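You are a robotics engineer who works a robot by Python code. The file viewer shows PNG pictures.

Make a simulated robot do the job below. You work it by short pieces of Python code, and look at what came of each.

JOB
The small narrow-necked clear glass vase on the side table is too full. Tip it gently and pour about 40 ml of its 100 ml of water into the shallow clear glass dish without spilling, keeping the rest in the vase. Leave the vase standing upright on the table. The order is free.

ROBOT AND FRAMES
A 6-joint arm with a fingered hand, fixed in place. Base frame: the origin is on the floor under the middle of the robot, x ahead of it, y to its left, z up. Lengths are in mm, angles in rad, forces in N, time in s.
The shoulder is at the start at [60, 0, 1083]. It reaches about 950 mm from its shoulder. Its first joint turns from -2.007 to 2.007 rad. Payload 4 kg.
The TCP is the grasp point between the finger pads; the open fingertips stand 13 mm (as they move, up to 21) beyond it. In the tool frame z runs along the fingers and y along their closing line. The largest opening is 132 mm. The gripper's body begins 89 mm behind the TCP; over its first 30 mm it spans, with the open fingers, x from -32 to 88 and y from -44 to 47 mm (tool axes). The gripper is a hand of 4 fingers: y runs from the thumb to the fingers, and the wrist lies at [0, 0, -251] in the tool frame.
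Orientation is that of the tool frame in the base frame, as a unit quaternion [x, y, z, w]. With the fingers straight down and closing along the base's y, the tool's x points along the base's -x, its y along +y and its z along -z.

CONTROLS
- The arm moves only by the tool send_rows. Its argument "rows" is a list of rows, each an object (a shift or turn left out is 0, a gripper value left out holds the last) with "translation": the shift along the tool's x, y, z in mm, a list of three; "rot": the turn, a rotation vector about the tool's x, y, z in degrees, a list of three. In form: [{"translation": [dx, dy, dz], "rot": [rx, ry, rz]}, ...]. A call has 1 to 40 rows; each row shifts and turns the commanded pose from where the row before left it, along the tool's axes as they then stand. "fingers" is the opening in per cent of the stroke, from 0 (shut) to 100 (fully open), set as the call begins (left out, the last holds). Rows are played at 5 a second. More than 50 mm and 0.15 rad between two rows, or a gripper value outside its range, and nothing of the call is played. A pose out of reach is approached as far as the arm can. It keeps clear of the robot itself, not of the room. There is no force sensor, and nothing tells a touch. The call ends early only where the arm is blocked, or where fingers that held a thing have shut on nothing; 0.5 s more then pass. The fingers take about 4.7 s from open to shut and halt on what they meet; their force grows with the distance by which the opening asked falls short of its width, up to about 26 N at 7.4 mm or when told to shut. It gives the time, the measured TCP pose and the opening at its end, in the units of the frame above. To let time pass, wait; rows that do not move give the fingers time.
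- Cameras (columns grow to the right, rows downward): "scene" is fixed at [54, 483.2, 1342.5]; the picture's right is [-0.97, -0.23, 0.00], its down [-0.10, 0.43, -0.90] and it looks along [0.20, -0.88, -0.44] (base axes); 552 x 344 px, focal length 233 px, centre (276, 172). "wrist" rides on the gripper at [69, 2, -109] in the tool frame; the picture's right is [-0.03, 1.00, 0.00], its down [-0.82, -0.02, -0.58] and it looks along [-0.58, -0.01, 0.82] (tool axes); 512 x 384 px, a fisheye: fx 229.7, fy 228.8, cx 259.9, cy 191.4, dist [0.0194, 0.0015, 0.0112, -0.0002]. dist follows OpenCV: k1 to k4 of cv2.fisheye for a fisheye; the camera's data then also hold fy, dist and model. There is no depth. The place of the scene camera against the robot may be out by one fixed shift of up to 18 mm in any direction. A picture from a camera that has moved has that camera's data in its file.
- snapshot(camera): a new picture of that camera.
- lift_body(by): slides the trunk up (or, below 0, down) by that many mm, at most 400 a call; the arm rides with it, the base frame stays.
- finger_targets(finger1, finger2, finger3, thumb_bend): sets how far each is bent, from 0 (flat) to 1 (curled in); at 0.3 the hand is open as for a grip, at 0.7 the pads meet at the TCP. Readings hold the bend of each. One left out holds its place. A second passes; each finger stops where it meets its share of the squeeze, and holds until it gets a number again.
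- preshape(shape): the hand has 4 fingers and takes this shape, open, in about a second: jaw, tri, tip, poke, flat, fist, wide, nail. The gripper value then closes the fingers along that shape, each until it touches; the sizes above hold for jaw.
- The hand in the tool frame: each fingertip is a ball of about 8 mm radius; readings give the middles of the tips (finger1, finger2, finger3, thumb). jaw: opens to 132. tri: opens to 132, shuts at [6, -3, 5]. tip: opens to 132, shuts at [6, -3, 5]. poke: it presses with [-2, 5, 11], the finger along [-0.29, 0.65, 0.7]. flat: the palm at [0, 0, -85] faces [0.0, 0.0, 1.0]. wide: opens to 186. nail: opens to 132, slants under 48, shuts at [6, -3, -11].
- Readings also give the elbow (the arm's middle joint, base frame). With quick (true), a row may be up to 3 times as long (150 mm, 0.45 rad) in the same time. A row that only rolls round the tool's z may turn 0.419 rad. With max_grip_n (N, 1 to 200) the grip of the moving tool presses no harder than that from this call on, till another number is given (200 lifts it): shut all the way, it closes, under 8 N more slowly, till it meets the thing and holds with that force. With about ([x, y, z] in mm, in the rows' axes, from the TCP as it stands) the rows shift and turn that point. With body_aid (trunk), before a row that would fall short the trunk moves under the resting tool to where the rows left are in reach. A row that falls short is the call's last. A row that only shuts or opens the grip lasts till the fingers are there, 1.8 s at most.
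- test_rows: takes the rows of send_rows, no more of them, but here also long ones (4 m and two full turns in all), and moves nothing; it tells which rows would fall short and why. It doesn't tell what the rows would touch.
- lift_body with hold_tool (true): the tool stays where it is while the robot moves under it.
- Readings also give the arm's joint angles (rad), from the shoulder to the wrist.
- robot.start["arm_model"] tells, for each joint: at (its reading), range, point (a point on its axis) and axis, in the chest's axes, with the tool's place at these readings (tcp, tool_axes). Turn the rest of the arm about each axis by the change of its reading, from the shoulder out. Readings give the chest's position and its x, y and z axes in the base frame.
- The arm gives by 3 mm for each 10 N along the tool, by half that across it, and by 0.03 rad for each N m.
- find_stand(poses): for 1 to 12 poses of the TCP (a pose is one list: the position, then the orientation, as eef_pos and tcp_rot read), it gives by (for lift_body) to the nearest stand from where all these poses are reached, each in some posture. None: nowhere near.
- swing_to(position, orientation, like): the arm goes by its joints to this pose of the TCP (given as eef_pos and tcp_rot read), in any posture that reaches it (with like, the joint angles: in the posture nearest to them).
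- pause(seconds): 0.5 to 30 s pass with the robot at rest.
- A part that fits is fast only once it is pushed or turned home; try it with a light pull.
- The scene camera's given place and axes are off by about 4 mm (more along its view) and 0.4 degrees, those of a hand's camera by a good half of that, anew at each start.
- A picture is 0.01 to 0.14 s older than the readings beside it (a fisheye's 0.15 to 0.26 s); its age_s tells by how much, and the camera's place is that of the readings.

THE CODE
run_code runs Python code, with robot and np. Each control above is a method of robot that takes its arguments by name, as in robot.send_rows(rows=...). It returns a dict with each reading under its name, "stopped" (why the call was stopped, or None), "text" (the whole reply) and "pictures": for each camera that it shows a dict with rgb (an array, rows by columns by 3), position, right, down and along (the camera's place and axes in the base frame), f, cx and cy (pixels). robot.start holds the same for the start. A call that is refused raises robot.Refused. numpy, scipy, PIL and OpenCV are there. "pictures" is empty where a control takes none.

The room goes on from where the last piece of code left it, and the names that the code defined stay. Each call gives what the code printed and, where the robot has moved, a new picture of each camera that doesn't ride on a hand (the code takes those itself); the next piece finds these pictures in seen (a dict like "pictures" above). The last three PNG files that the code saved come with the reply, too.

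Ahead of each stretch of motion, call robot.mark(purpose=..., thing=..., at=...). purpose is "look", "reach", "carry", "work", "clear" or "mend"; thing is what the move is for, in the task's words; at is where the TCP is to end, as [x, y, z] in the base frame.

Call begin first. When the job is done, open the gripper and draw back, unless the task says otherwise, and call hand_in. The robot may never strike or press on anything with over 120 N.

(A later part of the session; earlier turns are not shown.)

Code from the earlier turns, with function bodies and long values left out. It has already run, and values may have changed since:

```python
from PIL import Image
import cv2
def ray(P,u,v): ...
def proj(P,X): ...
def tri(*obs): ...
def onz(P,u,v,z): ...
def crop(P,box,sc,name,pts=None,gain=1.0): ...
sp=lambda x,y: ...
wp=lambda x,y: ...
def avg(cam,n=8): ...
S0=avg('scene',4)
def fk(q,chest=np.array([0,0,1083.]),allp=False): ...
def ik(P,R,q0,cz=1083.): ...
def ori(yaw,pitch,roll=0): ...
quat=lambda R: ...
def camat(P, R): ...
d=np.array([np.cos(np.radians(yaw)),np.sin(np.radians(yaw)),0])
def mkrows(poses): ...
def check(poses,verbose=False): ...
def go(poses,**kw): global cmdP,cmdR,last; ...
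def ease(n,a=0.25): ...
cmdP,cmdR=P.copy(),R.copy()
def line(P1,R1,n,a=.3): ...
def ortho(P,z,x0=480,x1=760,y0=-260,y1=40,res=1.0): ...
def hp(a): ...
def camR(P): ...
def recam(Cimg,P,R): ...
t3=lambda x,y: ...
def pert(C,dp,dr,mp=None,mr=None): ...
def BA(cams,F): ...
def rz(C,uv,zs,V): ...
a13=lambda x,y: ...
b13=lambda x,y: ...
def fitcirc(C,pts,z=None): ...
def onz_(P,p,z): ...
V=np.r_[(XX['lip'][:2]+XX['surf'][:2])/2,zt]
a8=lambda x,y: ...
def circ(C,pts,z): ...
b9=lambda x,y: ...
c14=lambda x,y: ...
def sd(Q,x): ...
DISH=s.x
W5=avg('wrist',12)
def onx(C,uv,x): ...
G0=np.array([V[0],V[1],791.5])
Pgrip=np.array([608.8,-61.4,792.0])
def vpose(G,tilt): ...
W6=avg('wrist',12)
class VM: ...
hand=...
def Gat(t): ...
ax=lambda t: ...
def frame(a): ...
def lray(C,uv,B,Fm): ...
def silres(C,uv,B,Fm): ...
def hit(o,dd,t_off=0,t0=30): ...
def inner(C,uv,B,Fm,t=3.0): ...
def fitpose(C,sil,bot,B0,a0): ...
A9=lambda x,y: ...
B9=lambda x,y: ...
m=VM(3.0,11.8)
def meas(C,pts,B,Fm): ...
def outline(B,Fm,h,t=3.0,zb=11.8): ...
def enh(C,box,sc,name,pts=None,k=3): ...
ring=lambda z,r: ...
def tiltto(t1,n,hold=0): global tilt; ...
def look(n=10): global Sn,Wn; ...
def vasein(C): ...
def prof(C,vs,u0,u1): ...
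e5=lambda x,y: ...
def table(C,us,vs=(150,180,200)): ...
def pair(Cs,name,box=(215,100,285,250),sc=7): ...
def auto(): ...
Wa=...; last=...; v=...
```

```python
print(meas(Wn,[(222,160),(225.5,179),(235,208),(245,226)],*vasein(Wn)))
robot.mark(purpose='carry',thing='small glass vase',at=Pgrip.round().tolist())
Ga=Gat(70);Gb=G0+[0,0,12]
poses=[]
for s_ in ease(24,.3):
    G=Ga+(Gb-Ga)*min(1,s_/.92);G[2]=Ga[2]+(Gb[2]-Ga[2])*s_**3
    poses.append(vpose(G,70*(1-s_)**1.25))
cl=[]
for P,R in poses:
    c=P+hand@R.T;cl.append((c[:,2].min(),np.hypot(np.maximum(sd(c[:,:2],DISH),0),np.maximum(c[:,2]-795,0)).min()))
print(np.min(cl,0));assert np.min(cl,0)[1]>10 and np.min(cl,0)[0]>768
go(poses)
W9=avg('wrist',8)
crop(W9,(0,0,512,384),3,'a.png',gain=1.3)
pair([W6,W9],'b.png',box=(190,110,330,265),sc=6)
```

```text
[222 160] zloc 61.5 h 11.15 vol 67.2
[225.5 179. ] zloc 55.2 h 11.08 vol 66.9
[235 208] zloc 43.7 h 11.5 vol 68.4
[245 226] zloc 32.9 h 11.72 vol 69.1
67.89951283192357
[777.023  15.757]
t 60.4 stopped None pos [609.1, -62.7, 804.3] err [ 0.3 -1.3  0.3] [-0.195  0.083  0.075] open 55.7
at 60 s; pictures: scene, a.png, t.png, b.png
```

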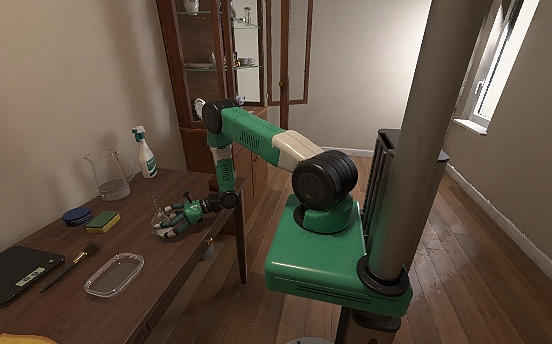

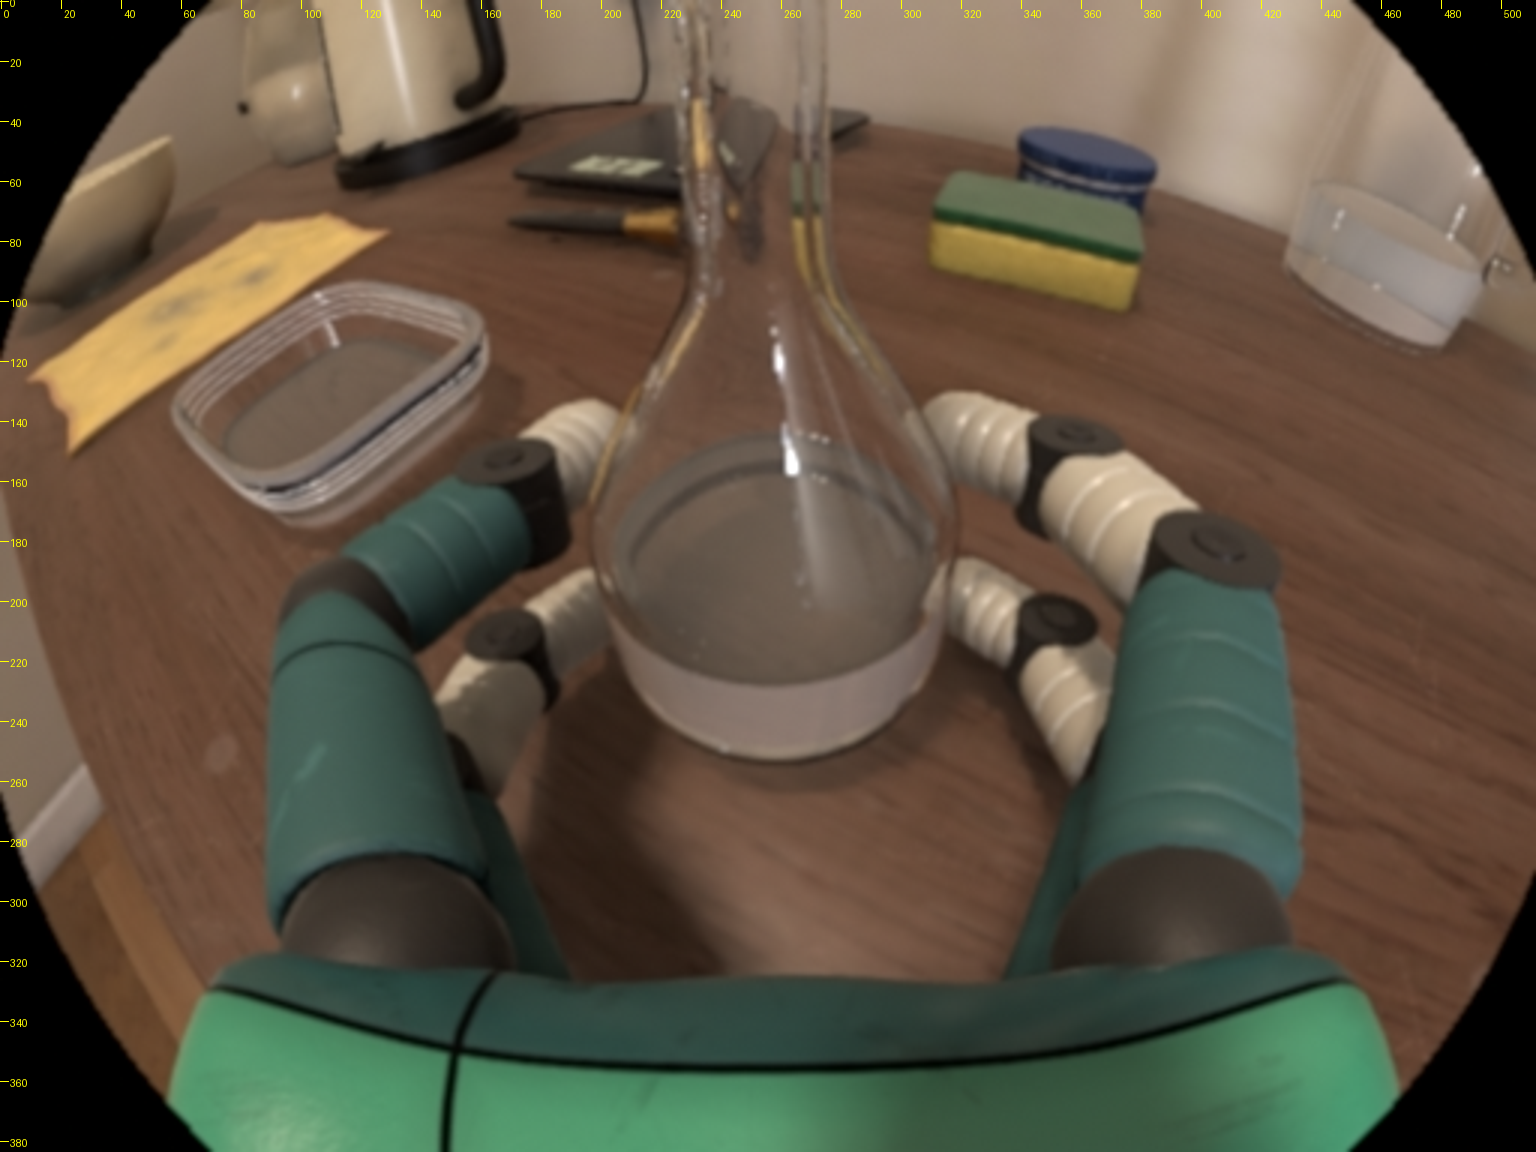

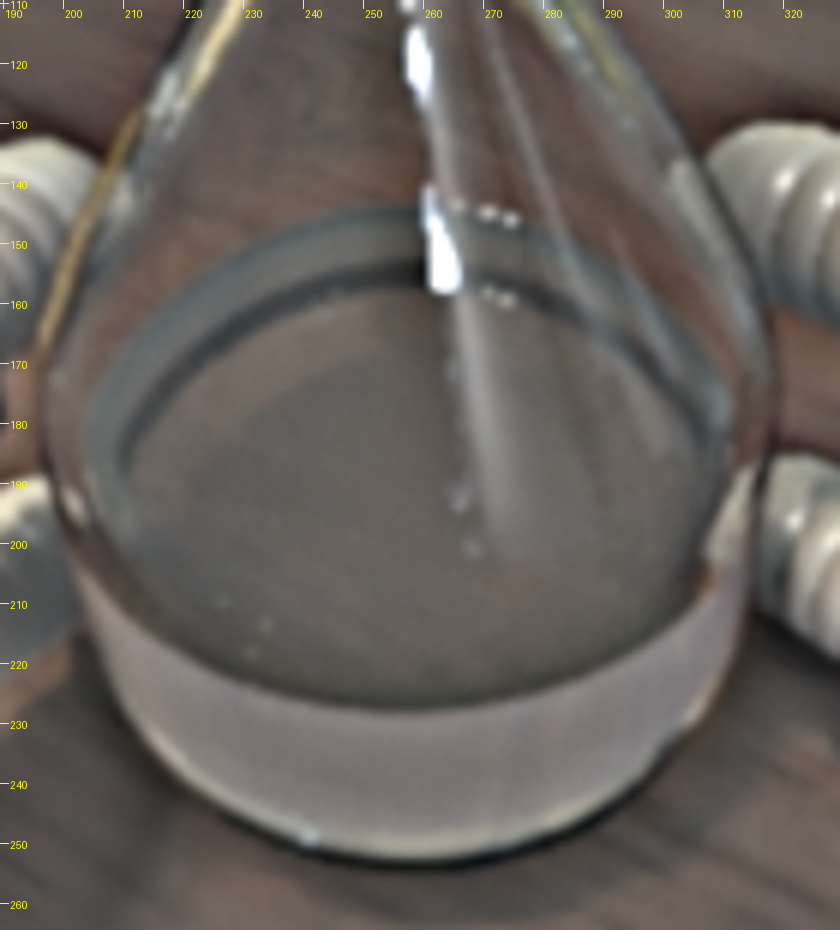

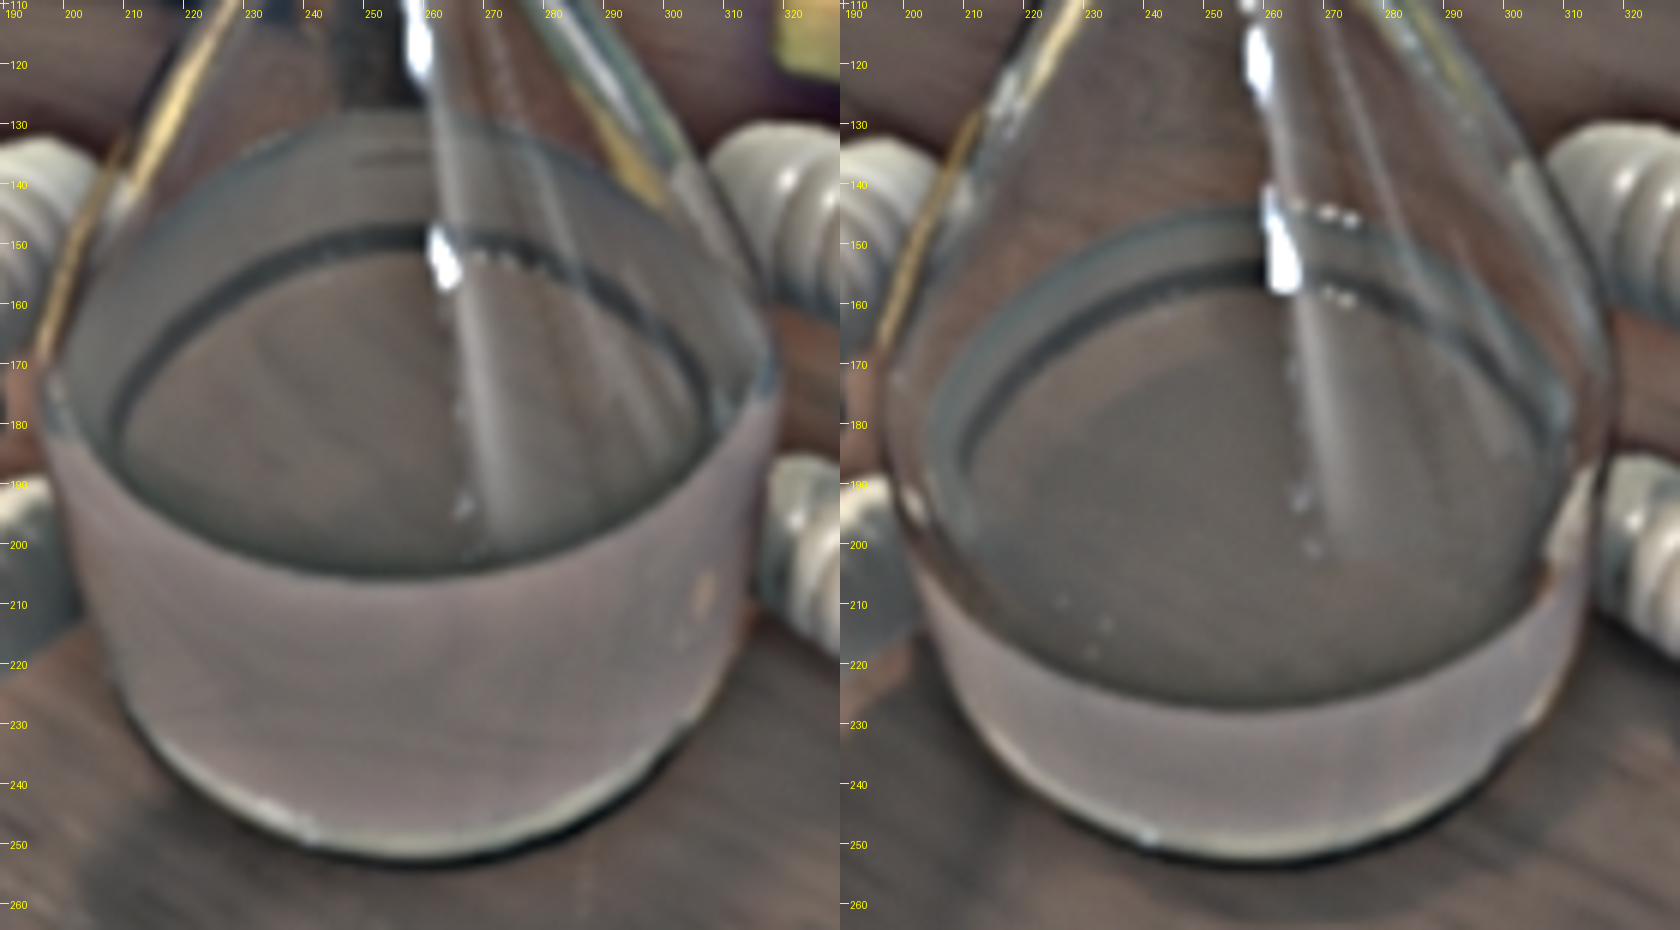

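```python
for C,uv in ((W5,(257,203.7)),(W6,(256,206.5)),(W9,(257,228.2)),(W9,(257,248))):
    B,Fm=vasein(C);z=(inner(C,uv,B,Fm)-B)@Fm[:,2];print(uv,round(z,1),round(m.vol(0,z),1),Fm[:,2],B)
```

```text
(257, 203.7) 46.9 106.2 [0.    0.014 1.   ] [608.845 -60.837 760.887]
(256, 206.5) 45.6 102.3 [0.002 0.014 1.   ] [630.391 -32.595 807.877]
(257, 228.2) 31.7 62.3 [0.003 0.013 1.   ] [609.928 -59.9   771.008]
(257, 248) 11.7 0.0 [0.003 0.013 1.   ] [609.928 -59.9   771.008]
at 60 s; pictures: none, as the robot has not moved
```

```python
P,R=vpose(G0+[0,0,-0.6],0)
go(line(P,R,6,.45))
robot.mark(purpose='clear',thing='small glass vase',at=[505,-126,900])
go([(cmdP,cmdR)],fingers=80)
W10=avg('wrist',6)
print(last['fingertips'])
crop(W10,(0,0,512,384),3,'a.png',gain=1.3)
```

```text
t 61.7 stopped None pos [608.7, -62.2, 793.7] err [-0.1 -0.8  2.3] [-0.038 -0.134  0.129] open 55.8
t 63.1 stopped None pos [609.8, -61.9, 791.9] err [ 1.  -0.5  0.5] [-0.108  0.108  0.142] open 106.4
[[18.2, 60.9, 5.6], [-17.9, 61.7, 5.3], [-17.6, -60.9, 5.1], [17.6, -61.4, 6.0]]
at 63 s; pictures: scene, a.png
```

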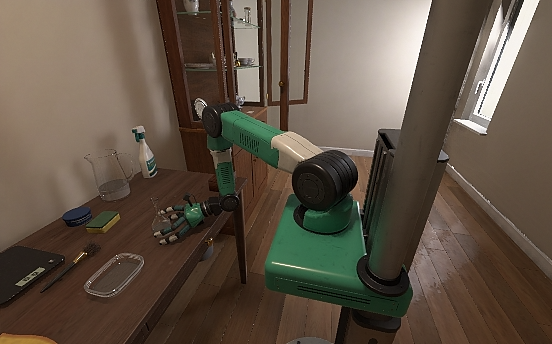

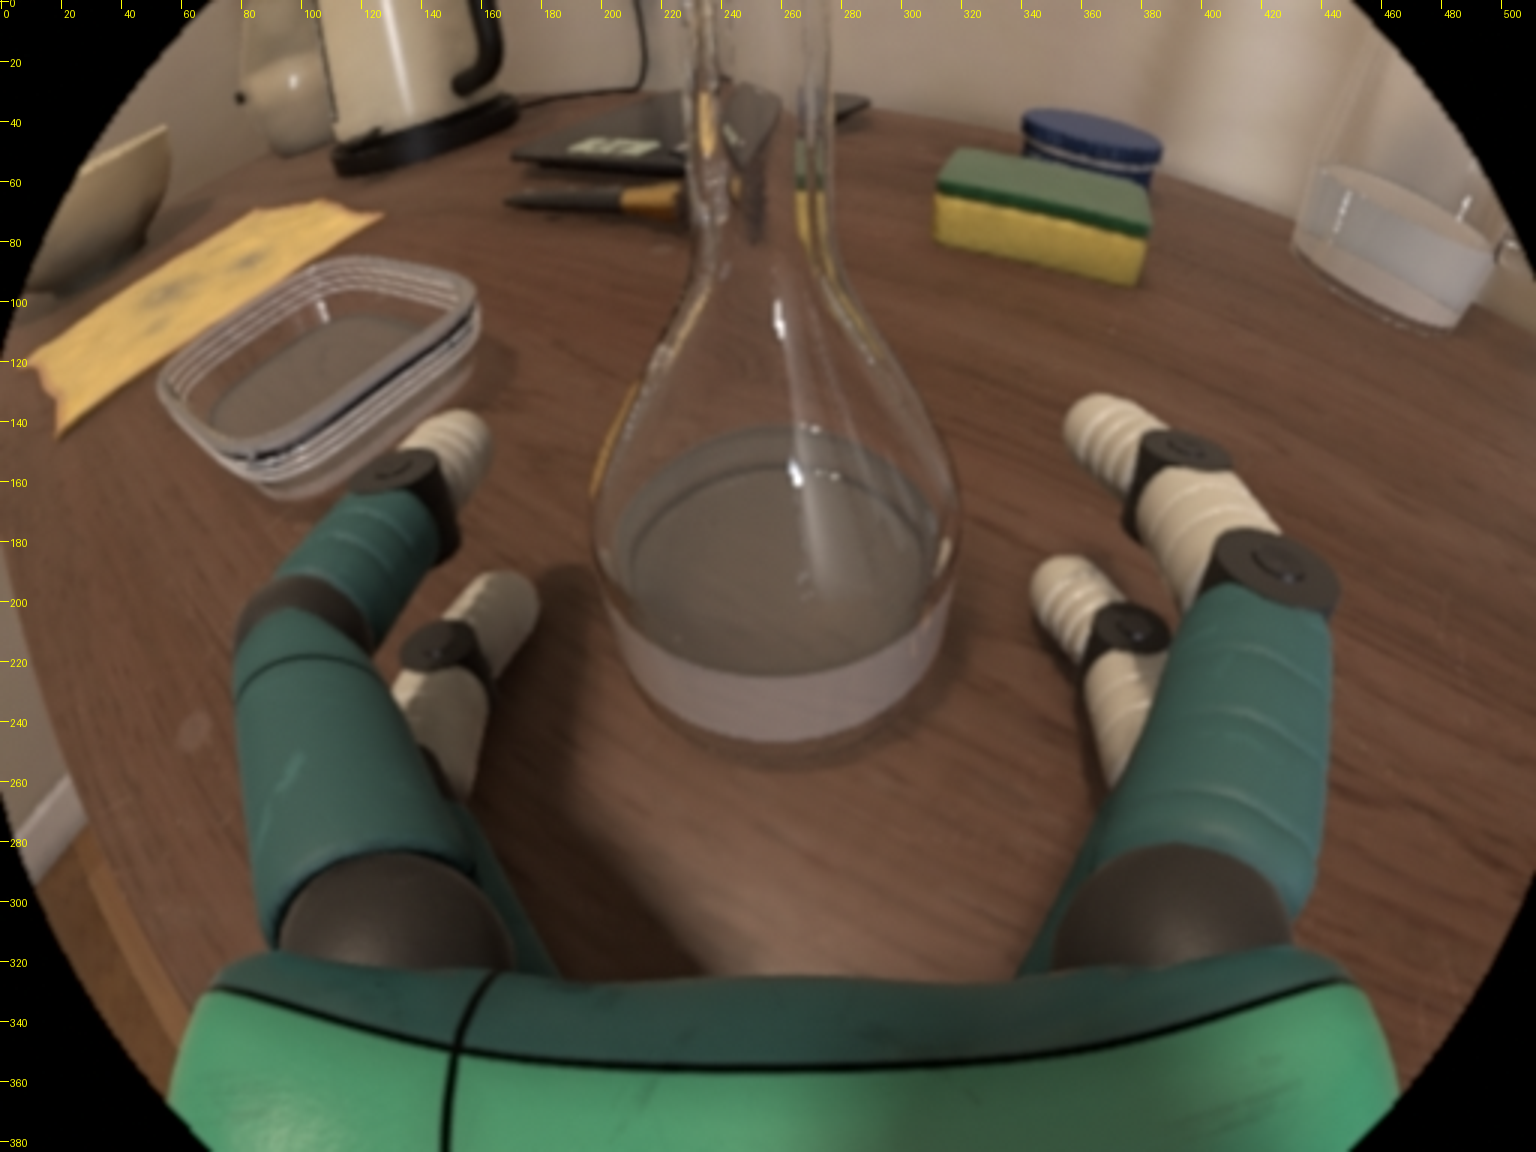

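```python
P=V-140*d;P[2]=900
robot.mark(purpose='clear',thing='small glass vase',at=P.round().tolist())
poses=line(P,ori(32,20),10);print(robot.test_rows(rows=mkrows(poses))['text'])
go(poses,fingers=100)
W11=avg('wrist',8);S11=avg('scene',3)
crop(W11,(90,30,350,230),5,'a.png',gain=1.5)
ims=[]
for C in (S0,S11):
    a=np.clip(C['rgb']*1.5,0,255).astype(np.uint8)[180:310,60:200];ims.append(cv2.resize(a,None,fx=6,fy=6,interpolation=cv2.INTER_CUBIC))
Image.fromarray(np.hstack(ims)).save('b.png')
```

```text
every row is in reach
fingertips at the last pose, as now bent (base frame): [[534.0, -180.0, 915.0], [523.0, -187.0, 881.0], [458.0, -84.0, 881.0], [469.0, -77.0, 915.0]]
t 65.5 stopped None pos [492.3, -136.2, 901.1] err [ 0.303 -2.35   1.1  ] [ 0.198 -0.298 -0.179] open 130.6
at 65 s; pictures: scene, a.png, b.png
```

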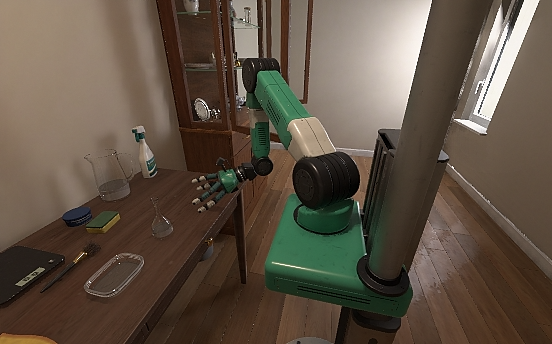

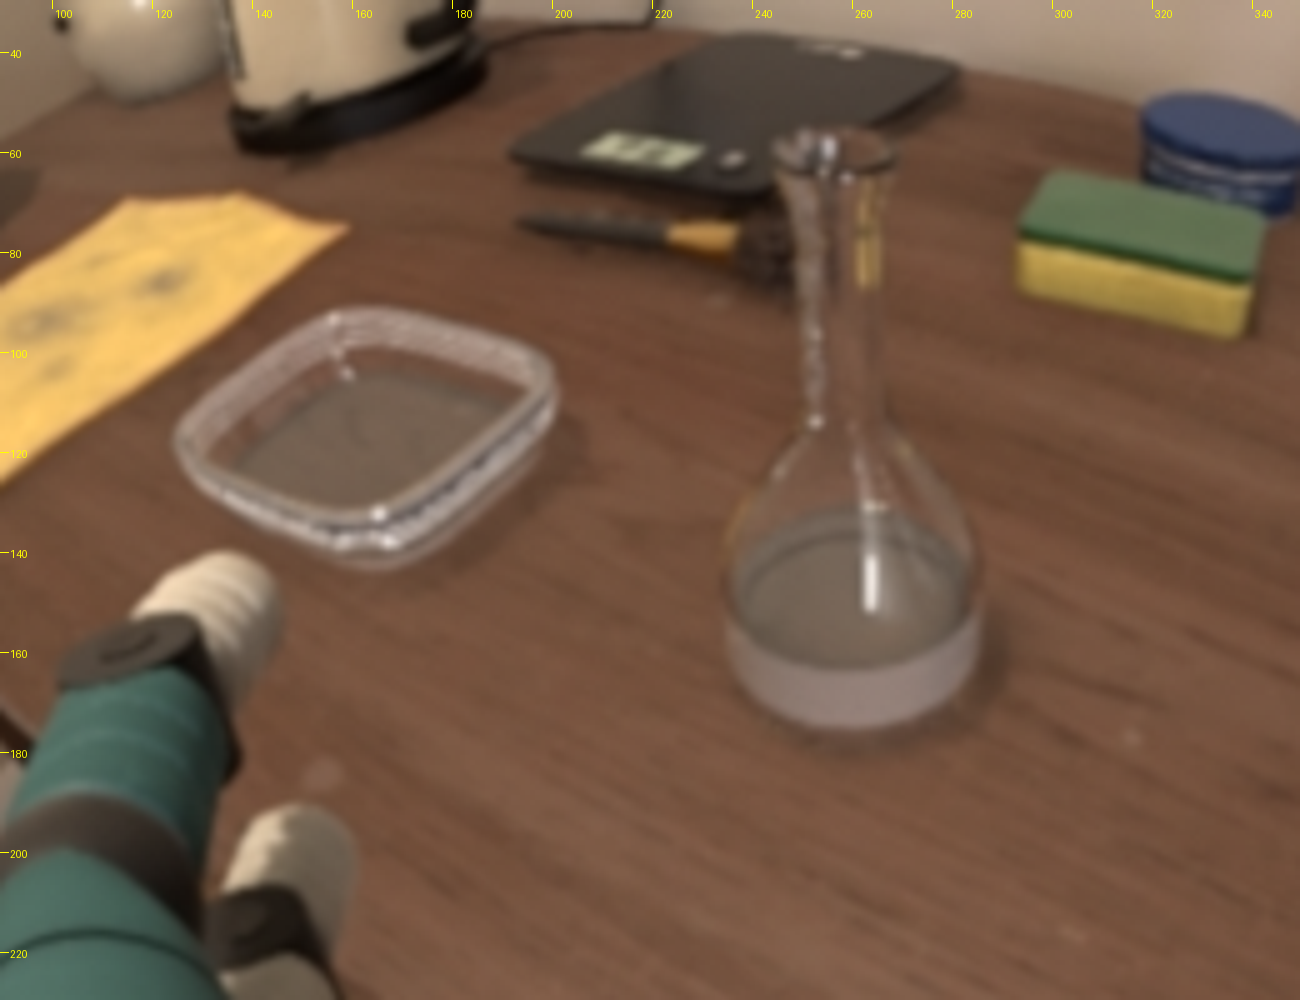

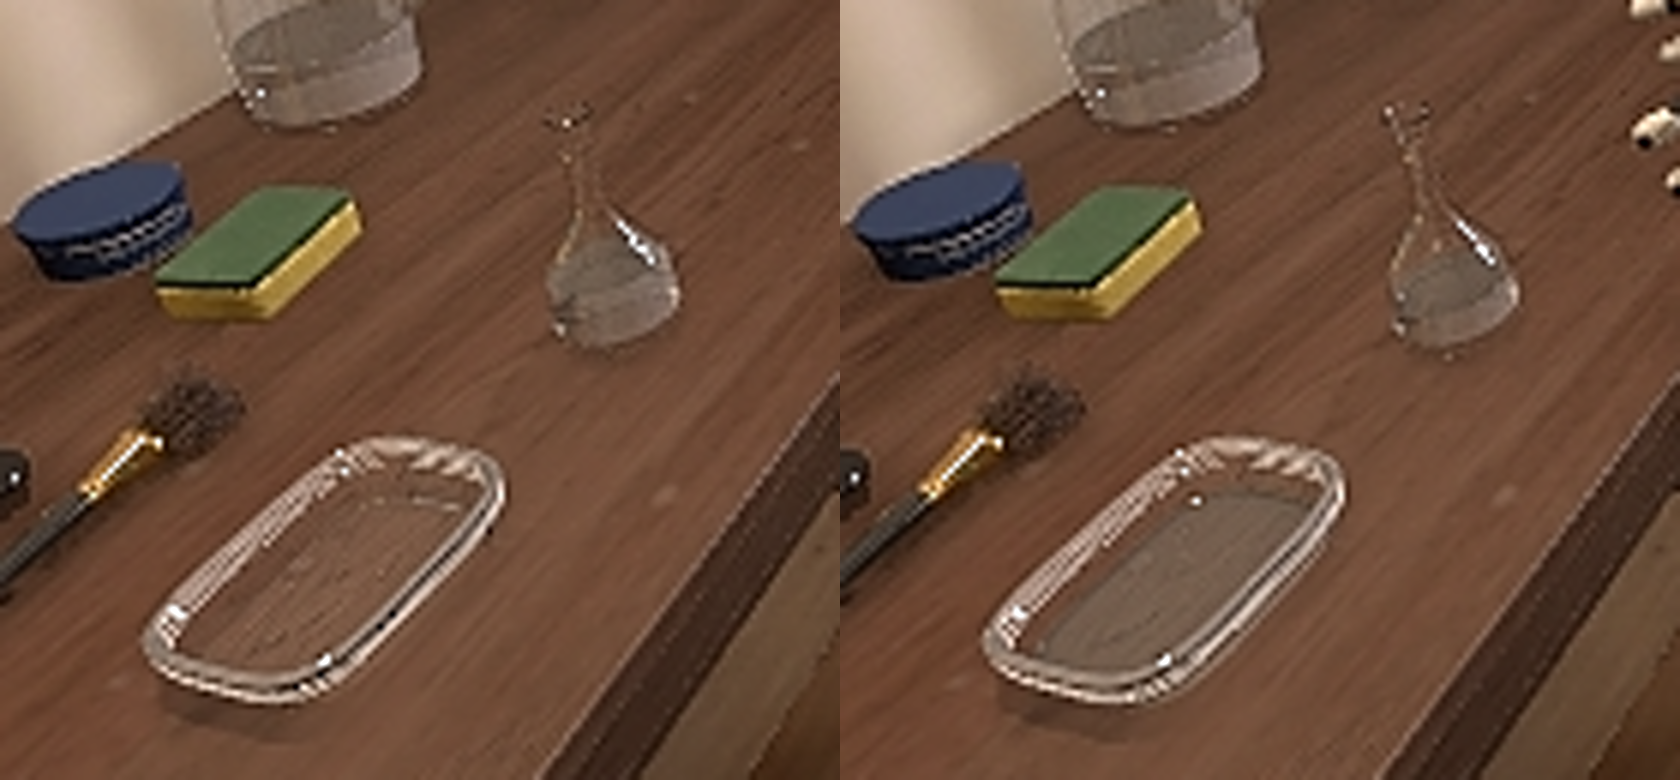

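Request:
hand_in()

```text
Handed in.
```

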